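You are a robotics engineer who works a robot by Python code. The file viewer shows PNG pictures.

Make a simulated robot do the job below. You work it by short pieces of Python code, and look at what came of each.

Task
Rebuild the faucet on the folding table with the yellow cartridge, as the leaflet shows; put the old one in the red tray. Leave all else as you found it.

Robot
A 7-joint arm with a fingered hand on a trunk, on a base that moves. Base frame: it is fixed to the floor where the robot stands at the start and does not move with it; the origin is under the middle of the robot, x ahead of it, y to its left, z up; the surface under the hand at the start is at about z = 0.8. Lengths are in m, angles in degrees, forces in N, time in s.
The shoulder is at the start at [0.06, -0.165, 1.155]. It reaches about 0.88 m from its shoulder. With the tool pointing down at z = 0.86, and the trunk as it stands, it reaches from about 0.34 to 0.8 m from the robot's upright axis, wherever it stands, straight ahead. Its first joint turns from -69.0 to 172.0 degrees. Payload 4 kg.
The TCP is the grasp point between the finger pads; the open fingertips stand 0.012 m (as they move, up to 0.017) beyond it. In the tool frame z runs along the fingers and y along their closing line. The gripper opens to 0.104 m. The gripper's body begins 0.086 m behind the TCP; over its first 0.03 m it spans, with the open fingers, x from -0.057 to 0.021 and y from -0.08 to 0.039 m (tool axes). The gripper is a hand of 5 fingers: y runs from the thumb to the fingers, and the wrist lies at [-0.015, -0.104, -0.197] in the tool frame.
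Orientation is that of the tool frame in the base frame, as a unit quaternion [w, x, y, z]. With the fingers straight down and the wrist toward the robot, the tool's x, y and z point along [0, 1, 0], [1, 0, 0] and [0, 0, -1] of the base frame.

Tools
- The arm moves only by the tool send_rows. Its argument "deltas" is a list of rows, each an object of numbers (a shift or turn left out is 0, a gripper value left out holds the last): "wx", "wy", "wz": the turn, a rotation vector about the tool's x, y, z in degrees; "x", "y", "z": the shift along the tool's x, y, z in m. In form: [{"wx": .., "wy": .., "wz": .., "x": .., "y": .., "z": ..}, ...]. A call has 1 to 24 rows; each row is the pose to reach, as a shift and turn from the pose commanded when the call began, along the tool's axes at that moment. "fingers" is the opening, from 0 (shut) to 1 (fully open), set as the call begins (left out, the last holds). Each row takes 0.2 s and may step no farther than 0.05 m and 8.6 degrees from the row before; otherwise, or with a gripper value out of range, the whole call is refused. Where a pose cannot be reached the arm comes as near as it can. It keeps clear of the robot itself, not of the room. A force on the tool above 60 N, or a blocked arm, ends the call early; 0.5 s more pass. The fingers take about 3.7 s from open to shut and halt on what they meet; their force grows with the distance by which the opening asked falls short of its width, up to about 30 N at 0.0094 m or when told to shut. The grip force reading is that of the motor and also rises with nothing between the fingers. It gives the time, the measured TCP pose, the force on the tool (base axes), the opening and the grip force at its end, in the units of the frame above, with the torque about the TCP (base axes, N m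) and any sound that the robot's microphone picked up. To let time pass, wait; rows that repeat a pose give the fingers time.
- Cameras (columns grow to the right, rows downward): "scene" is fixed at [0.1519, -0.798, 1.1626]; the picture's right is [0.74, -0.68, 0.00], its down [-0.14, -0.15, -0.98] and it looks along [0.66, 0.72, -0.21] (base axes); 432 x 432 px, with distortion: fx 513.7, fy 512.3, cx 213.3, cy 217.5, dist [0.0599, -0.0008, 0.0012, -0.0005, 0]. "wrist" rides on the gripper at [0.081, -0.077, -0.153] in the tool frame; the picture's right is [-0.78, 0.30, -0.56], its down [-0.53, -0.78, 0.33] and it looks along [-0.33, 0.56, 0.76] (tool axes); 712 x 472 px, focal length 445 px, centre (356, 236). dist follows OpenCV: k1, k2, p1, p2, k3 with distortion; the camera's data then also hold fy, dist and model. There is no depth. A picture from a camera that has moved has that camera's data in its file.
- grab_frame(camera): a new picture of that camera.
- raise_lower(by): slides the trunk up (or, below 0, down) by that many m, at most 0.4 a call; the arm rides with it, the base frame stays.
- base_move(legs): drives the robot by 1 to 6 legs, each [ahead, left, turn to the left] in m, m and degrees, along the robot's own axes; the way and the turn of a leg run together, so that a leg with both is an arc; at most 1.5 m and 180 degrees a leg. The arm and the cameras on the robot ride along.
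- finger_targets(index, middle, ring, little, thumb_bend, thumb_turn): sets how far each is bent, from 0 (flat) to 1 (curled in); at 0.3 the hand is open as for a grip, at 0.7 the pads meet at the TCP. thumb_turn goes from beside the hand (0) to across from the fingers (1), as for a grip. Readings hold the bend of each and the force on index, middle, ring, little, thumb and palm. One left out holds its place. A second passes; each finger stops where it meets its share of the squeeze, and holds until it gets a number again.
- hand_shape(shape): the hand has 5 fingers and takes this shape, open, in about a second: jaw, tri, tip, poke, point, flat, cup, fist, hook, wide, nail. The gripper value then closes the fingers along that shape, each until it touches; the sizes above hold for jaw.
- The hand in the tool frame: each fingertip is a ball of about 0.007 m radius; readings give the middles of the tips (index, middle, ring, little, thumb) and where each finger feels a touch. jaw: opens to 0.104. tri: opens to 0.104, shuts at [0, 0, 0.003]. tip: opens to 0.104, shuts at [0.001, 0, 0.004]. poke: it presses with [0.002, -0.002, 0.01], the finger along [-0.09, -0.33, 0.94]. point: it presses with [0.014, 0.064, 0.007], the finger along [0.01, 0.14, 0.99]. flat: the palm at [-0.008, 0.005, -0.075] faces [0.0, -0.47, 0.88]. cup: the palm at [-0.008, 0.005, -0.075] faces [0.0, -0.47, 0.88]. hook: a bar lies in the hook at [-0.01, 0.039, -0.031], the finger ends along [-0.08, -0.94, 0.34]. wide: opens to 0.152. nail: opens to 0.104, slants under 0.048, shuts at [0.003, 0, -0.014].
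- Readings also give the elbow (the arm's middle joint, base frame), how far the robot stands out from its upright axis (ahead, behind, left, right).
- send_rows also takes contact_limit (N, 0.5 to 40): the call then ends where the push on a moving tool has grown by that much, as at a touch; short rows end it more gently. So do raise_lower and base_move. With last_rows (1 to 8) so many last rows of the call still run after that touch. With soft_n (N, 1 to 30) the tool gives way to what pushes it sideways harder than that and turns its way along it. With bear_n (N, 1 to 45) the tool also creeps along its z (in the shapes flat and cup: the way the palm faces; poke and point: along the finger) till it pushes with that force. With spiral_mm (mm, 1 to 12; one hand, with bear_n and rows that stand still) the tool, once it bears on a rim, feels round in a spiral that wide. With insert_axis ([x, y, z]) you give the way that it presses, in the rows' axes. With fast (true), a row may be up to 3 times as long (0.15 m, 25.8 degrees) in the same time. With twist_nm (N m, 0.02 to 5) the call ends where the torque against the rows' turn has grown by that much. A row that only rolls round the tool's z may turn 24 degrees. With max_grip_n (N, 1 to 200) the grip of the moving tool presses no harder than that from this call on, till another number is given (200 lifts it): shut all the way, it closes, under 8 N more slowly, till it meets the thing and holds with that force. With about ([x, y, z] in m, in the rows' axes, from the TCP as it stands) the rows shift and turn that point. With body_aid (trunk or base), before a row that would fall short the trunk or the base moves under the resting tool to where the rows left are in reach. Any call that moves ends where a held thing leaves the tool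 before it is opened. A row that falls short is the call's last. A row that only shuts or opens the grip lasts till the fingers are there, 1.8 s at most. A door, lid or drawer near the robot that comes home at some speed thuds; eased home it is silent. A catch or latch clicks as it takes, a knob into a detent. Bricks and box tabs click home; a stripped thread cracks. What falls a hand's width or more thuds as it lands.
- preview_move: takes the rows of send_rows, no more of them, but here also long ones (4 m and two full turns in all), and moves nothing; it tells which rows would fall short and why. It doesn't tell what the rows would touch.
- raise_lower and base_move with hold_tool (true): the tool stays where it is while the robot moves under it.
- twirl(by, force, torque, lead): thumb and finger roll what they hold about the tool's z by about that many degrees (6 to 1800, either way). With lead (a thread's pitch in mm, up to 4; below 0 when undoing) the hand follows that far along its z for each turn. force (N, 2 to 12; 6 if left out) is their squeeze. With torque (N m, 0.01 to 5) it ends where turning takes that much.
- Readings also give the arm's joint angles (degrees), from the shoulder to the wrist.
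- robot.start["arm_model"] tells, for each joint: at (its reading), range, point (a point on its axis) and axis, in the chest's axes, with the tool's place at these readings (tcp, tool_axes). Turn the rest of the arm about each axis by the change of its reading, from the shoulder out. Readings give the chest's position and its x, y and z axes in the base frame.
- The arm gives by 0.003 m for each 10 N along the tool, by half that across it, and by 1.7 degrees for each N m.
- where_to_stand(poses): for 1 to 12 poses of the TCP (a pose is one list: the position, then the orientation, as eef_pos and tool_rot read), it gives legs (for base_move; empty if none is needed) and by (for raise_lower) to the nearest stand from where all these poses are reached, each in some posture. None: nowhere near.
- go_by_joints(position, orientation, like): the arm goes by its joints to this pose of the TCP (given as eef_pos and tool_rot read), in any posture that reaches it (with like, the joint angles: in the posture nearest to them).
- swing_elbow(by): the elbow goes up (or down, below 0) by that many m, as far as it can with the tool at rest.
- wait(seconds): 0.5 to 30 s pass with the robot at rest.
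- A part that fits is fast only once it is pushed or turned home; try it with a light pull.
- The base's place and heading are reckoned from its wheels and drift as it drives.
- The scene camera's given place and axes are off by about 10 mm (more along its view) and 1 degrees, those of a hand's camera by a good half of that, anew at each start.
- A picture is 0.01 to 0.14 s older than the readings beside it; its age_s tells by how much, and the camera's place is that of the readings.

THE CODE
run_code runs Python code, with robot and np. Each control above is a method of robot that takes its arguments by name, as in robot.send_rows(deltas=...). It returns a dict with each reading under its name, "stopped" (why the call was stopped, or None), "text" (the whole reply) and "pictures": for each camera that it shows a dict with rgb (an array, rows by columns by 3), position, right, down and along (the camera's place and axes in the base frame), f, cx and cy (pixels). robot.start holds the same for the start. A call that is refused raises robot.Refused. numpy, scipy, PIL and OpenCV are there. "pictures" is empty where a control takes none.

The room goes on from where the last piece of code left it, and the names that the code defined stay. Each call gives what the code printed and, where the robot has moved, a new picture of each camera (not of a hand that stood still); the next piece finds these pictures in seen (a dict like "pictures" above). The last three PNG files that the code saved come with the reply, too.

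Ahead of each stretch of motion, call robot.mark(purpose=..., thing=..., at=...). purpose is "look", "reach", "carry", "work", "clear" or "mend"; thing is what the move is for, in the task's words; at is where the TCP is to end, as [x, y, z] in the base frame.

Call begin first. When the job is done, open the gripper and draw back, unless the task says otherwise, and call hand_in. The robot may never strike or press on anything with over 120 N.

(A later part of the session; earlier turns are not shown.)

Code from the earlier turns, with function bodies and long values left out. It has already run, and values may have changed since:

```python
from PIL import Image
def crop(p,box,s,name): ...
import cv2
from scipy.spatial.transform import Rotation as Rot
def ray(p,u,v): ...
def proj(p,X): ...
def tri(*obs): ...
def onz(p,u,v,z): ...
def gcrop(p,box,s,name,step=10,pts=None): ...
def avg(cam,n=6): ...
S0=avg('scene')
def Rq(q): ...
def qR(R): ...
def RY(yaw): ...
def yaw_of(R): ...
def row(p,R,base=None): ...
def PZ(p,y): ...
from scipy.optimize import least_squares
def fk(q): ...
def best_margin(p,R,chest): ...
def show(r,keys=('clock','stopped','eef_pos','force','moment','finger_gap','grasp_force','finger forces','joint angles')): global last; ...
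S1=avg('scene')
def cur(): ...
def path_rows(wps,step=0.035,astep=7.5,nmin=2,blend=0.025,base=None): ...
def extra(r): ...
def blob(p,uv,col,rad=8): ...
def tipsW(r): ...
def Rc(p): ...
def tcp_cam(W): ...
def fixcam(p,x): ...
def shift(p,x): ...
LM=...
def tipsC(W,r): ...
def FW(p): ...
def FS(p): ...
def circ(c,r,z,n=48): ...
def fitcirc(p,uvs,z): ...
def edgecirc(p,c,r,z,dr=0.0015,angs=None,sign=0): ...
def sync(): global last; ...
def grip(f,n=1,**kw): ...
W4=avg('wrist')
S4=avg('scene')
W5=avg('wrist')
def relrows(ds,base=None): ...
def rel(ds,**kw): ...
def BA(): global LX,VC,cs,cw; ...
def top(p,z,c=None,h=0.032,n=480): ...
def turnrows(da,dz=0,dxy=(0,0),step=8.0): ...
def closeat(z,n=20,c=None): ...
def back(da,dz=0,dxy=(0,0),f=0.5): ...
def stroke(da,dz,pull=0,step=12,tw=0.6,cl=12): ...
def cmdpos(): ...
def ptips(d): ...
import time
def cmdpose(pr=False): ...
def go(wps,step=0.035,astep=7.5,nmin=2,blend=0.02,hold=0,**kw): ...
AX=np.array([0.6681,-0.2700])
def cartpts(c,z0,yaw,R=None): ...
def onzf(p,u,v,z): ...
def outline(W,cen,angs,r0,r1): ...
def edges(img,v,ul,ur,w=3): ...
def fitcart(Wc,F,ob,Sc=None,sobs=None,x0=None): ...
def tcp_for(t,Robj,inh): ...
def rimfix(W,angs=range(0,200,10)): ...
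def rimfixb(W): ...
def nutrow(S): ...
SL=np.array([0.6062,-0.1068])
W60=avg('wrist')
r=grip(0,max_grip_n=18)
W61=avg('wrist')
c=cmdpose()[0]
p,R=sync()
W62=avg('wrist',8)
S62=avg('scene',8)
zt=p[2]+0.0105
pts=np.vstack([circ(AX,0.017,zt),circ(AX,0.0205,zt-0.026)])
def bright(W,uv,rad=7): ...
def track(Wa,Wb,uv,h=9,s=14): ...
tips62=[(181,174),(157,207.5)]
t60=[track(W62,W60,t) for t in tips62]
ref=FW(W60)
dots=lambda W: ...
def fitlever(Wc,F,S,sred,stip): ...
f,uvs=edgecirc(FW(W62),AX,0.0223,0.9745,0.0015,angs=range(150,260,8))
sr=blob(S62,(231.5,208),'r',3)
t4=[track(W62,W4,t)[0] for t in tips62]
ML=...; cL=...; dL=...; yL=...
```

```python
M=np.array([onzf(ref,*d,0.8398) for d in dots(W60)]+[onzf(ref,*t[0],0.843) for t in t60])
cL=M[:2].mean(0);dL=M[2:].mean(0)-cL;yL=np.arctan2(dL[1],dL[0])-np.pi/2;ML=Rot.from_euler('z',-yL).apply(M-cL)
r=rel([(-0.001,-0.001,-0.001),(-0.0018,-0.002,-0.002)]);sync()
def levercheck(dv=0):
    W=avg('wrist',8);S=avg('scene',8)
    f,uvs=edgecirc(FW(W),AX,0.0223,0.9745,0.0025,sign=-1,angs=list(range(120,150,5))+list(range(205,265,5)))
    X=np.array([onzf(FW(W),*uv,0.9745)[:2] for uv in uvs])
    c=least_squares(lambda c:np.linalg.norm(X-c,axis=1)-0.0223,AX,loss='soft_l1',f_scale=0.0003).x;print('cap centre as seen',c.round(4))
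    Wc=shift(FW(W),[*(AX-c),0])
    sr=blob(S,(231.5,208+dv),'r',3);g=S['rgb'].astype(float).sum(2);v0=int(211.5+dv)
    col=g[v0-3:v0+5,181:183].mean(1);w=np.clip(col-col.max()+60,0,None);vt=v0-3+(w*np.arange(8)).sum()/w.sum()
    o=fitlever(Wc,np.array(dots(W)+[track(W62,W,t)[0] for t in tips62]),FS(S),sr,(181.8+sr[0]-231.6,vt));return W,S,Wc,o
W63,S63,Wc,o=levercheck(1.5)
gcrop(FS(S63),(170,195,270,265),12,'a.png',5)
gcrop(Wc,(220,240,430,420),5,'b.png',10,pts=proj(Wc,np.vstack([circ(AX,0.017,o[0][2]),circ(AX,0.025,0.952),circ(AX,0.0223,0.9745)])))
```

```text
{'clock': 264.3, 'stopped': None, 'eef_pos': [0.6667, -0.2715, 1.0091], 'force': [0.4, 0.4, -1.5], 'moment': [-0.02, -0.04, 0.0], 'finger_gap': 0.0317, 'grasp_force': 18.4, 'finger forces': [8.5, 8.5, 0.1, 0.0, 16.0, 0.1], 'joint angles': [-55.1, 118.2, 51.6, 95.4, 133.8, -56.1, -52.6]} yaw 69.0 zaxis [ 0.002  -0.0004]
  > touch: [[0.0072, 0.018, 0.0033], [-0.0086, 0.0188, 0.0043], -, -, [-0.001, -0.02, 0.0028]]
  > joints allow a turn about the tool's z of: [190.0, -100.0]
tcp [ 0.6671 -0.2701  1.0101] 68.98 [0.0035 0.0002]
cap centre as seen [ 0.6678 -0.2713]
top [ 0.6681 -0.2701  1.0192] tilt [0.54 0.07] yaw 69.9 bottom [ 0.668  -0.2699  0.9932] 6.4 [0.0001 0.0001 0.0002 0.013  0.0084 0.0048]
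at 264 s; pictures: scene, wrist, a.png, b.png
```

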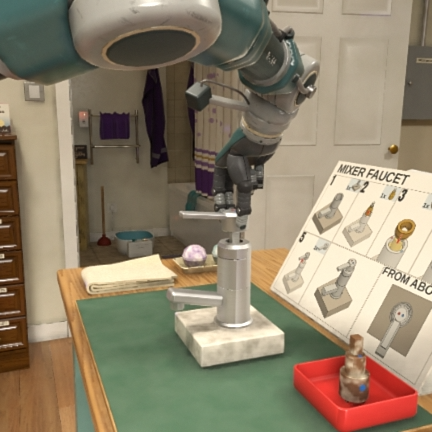

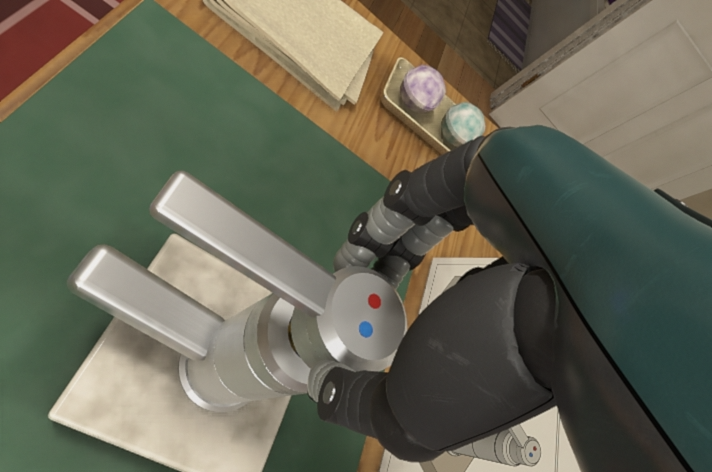

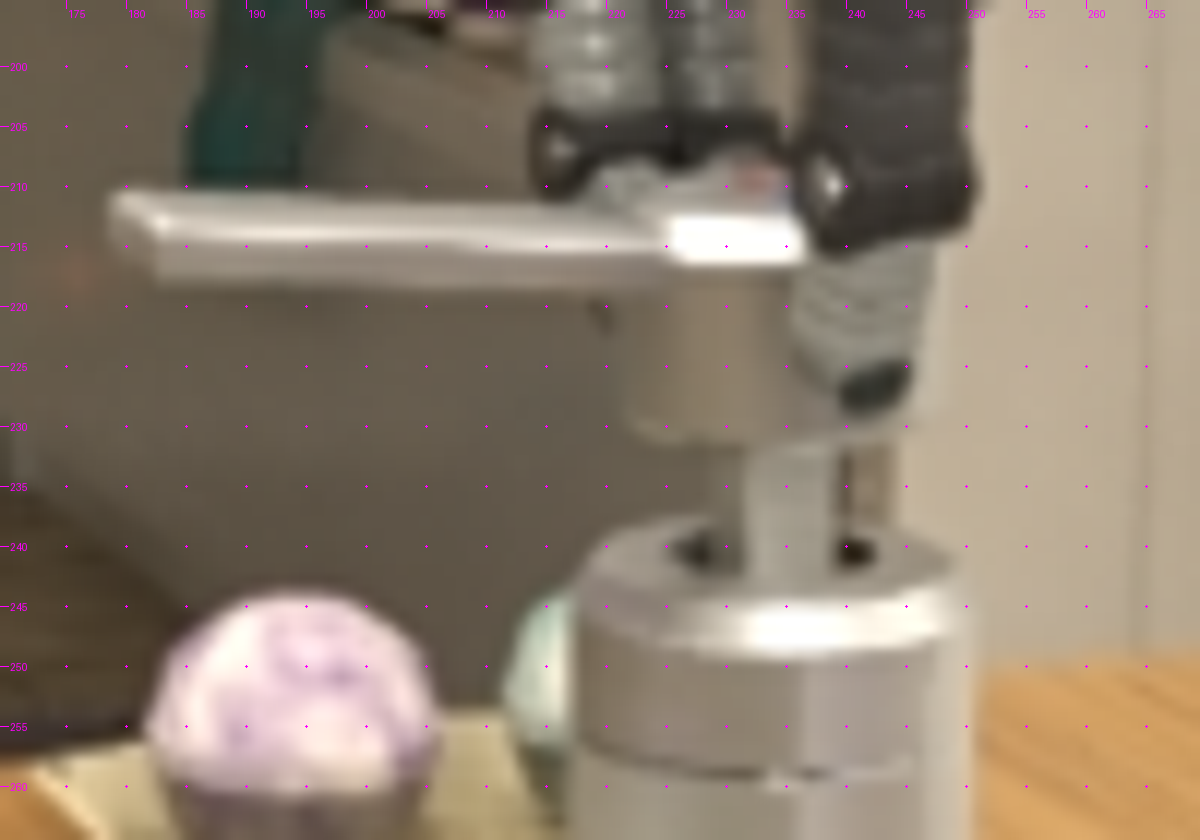

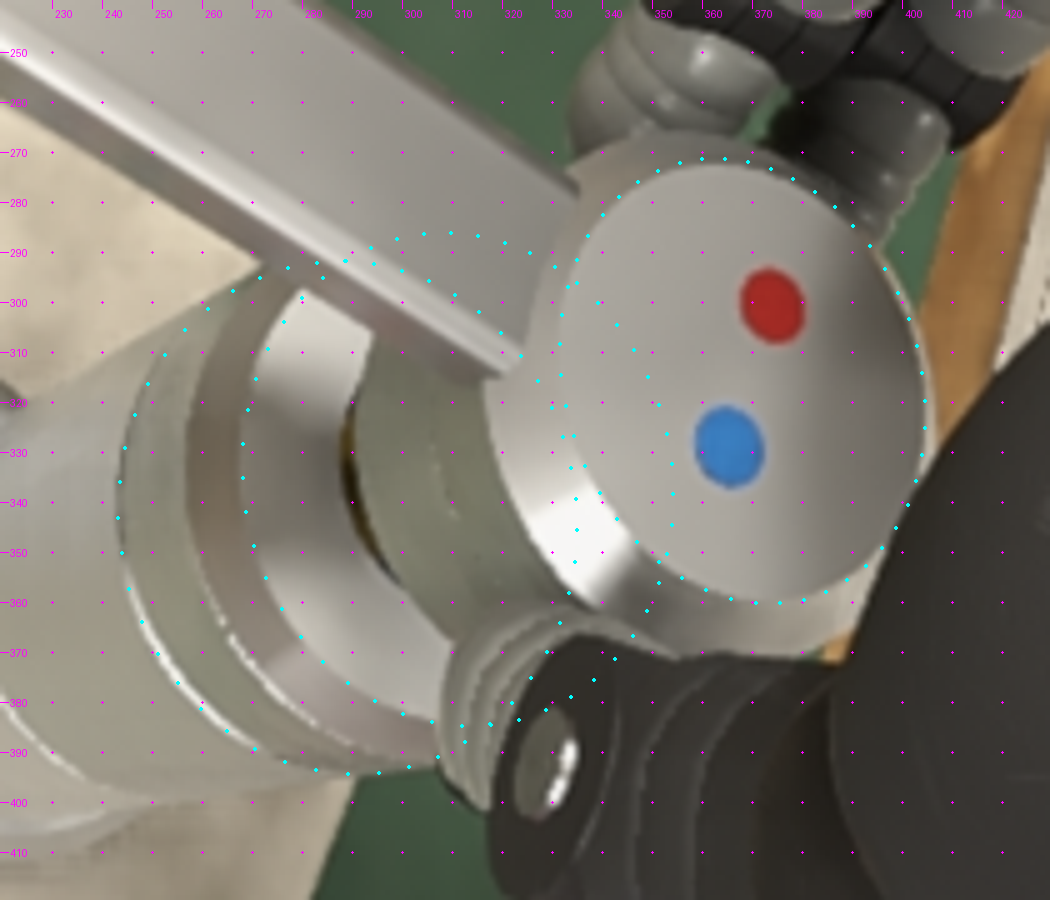

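```python
robot.mark(purpose='work',thing='faucet lever',at=[*AX,0.992])
r=rel([(-0.0003,0.0003,-0.0015*i) for i in range(1,17)],contact_limit=6);sync();cmdpose(True)
W64=avg('wrist',8);S64=avg('scene',8)
Image.fromarray(np.vstack([cv2.resize(S['rgb'][205:262,170:260],None,fx=10,fy=10,interpolation=cv2.INTER_CUBIC) for S in (S4,S64)])).save('a.png')
print(dots(W64))
```

```text
{'clock': 268.0, 'stopped': "stopped in row 16: the force on the tool changed by as much as was asked; the commanded pose now lies on the row's line, as far along as the tool got", 'eef_pos': [0.6666, -0.2713, 0.9922], 'force': [-0.4, 1.2, 1.2], 'moment': [0.04, -0.01, 0.01], 'finger_gap': 0.0315, 'grasp_force': 18.0, 'finger forces': [9.1, 9.3, 0.1, 0.1, 16.6, 0.0], 'joint angles': [-54.4, 119.3, 47.5, 95.5, 135.9, -53.1, -55.1]} yaw 69.0 zaxis [ 0.002  -0.0004]
  > touch: [[0.0068, 0.018, 0.0046], [-0.0075, 0.0188, 0.0044], -, -, [-0.0007, -0.021, 0.0032]]
  > joints allow a turn about the tool's z of: [50.0, -90.0]
  > stopped in row 16: the force on the tool changed by as much as was asked; the commanded pose now lies on the row's line, as far along as the tool got
tcp [ 0.667 -0.27   0.993] 69.02 [0.0042 0.0014]
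cmd [ 0.6657 -0.2715  0.9927] 69.2 [0. 0.]
[(np.float64(374.81), np.float64(300.49)), (np.float64(366.18), np.float64(328.46))]
at 268 s; pictures: scene, wrist, a.png
```

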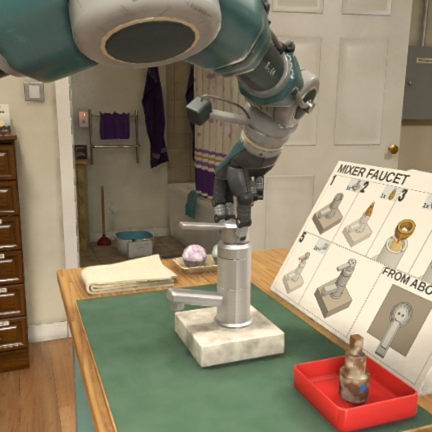

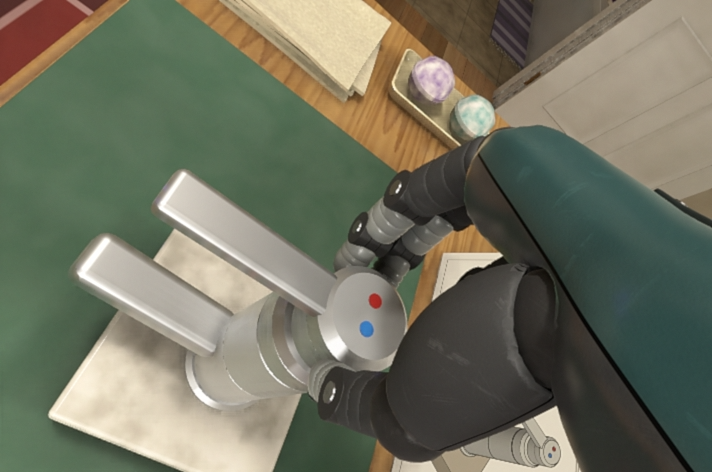

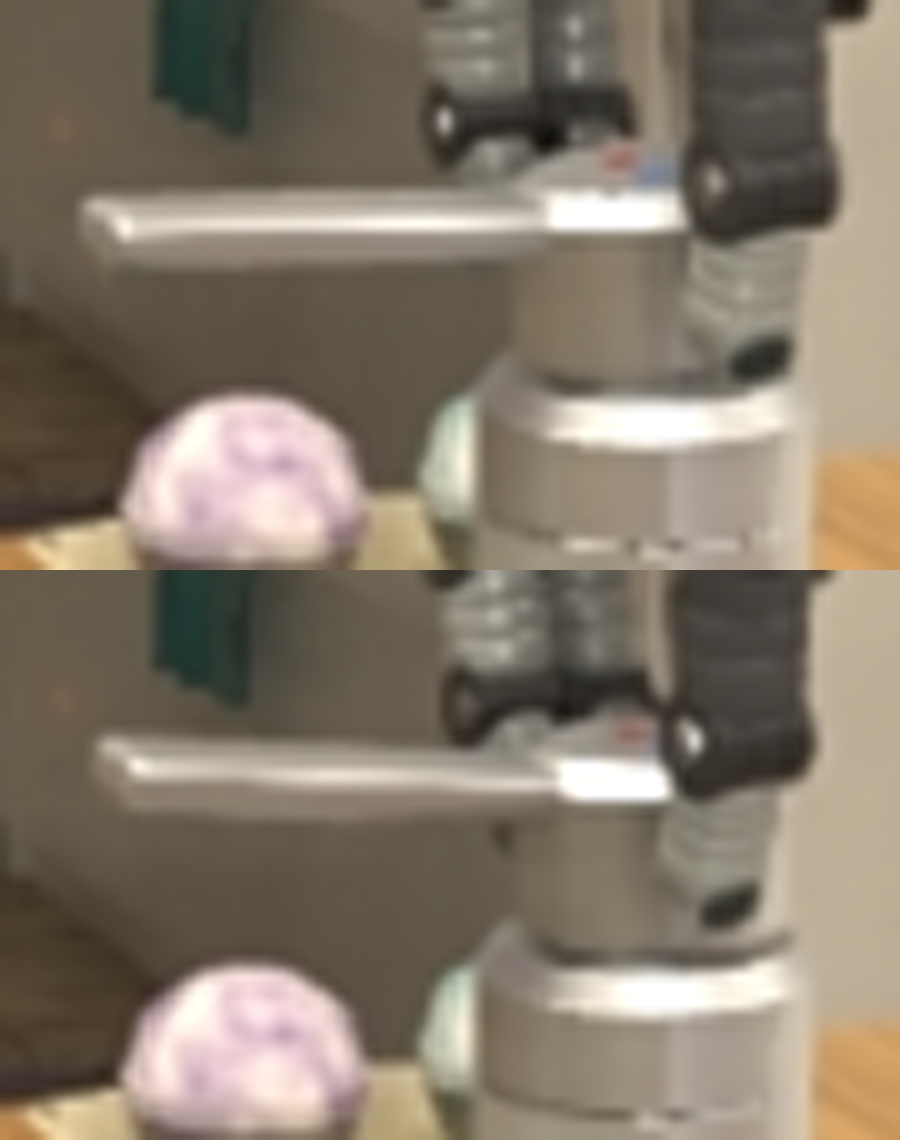

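```python
robot.mark(purpose='clear',thing='faucet lever',at=[0.56,-0.34,1.12])
grip(0.6)
c=cmdpose()[0]
go([((c[0],c[1],1.06),66),((0.56,-0.34,1.12),25)],step=0.03,blend=0.02,fingers=1.0)
time.sleep(1.5)
W65=avg('wrist',8);S65=avg('scene',8)
Image.fromarray(np.hstack([cv2.resize(S['rgb'][205:375,160:295],None,fx=6,fy=6,interpolation=cv2.INTER_CUBIC) for S in (S1,S65)])).save('a.png')
d=np.abs(S65['rgb'].astype(float)-S1['rgb']).max(2)
Image.fromarray(cv2.resize(np.clip(d*3,0,255).astype(np.uint8),None,fx=2,fy=2)).save('b.png')
print(blob(S0,(231.5,220.5),'r',3),blob(S65,(231.5,220.5),'r',3))
a=blob(W65,proj(FW(W65),LX['red']),'r',10);b=blob(W65,proj(FW(W65),LX['blue']),'b',10)
A,B=onzf(FW(W65),*a,1.003),onzf(FW(W65),*b,1.003);print((A+B)/2,np.degrees(np.arctan2(*(A-B)[1::-1])))
```

```text
{'clock': 269.7, 'stopped': None, 'eef_pos': [0.667, -0.2717, 0.9938], 'force': [-1.5, 0.0, -0.3], 'moment': [-0.04, -0.03, 0.01], 'finger_gap': 0.0635, 'grasp_force': 0.1, 'finger forces': [0.1, 0.1, 0.0, 0.0, 0.0, 0.0], 'joint angles': [-54.3, 119.1, 47.4, 95.7, 135.8, -53.1, -55.1]} yaw 69.0 zaxis [ 0.002  -0.0004]
  > mean force: [0.22, 0.45, 0.42]
  > joints allow a turn about the tool's z of: [50.0, -90.0]
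[[0.0085, 0.0389, 0.0047], [-0.0083, 0.0379, 0.0041], [-0.0244, -0.0075, -0.0569], [-0.0365, -0.0091, -0.0624], [-0.0003, -0.0397, 0.0029]]
{'clock': 272.5, 'stopped': None, 'eef_pos': [0.559, -0.3401, 1.1207], 'force': [0.1, -0.1, -0.4], 'moment': [-0.01, 0.02, 0.04], 'finger_gap': 0.0979, 'grasp_force': 0.0, 'finger forces': [0.0, 0.0, 0.1, 0.0, 0.0, 0.0], 'joint angles': [-9.7, 93.3, 38.7, 119.6, 102.1, -76.5, 9.3]} yaw 24.9 zaxis [0.0005 0.0044]
  > joints allow a turn about the tool's z of: [170.0, -170.0]
(np.float64(231.46), np.float64(220.37)) (np.float64(231.54), np.float64(220.62))
[ 0.66616497 -0.27109428  1.003     ] 69.39760104251731
at 278 s; pictures: scene, wrist, a.png, b.png
```

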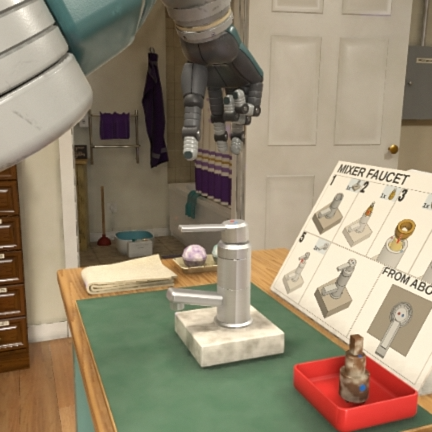

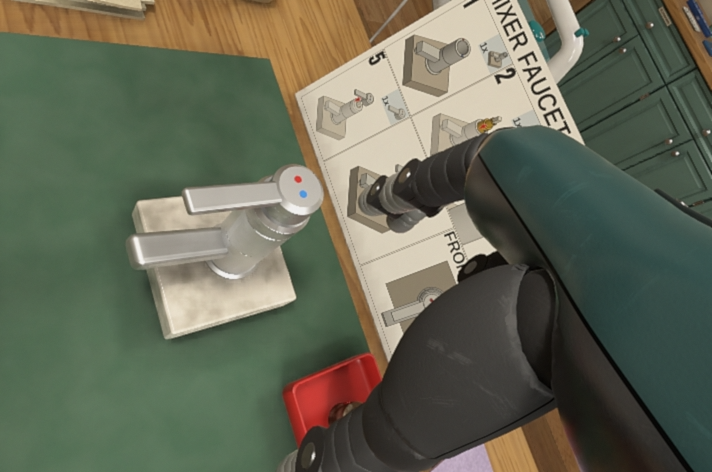

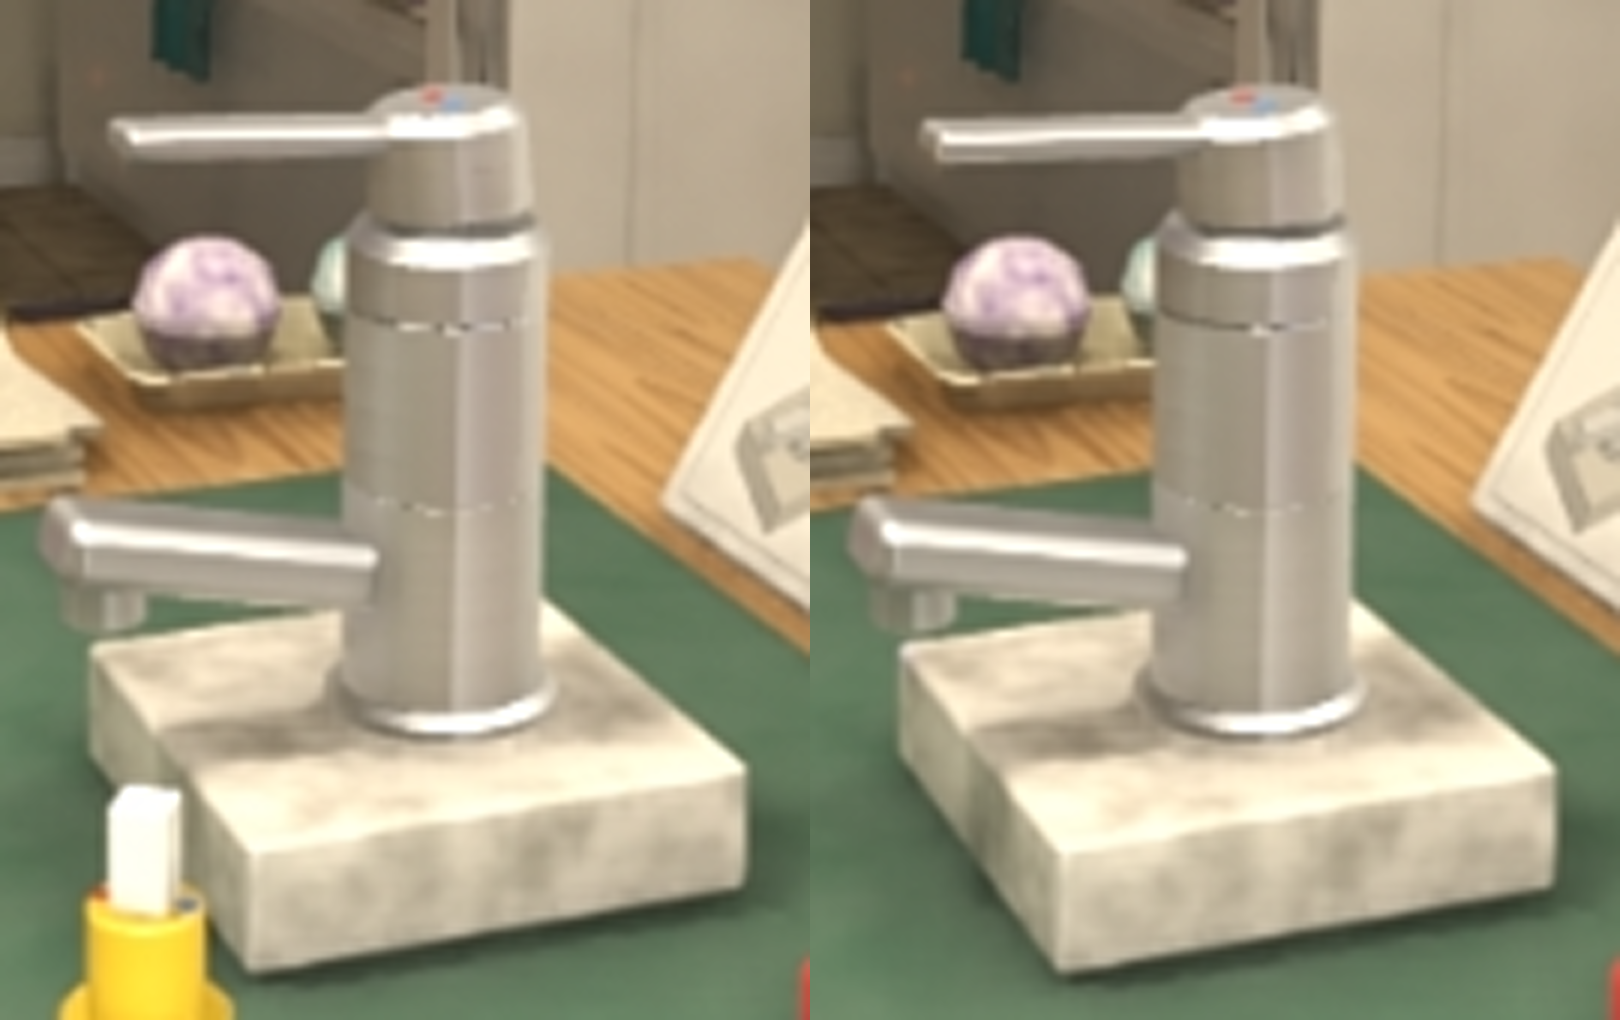

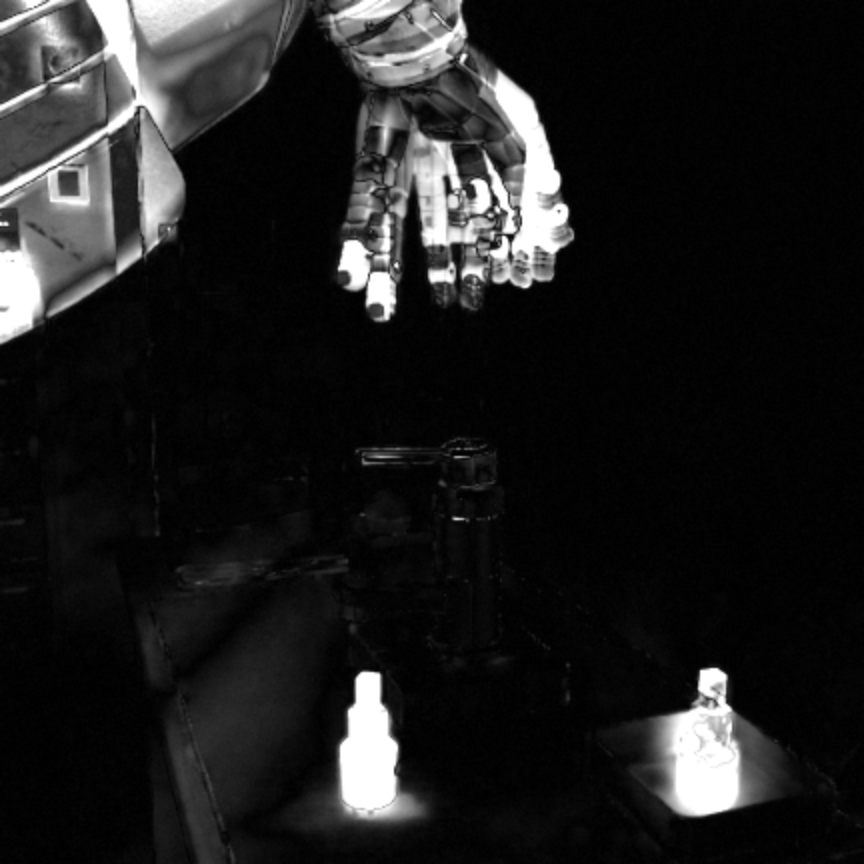

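Request:
hand_in()

```text
Handed in.
```

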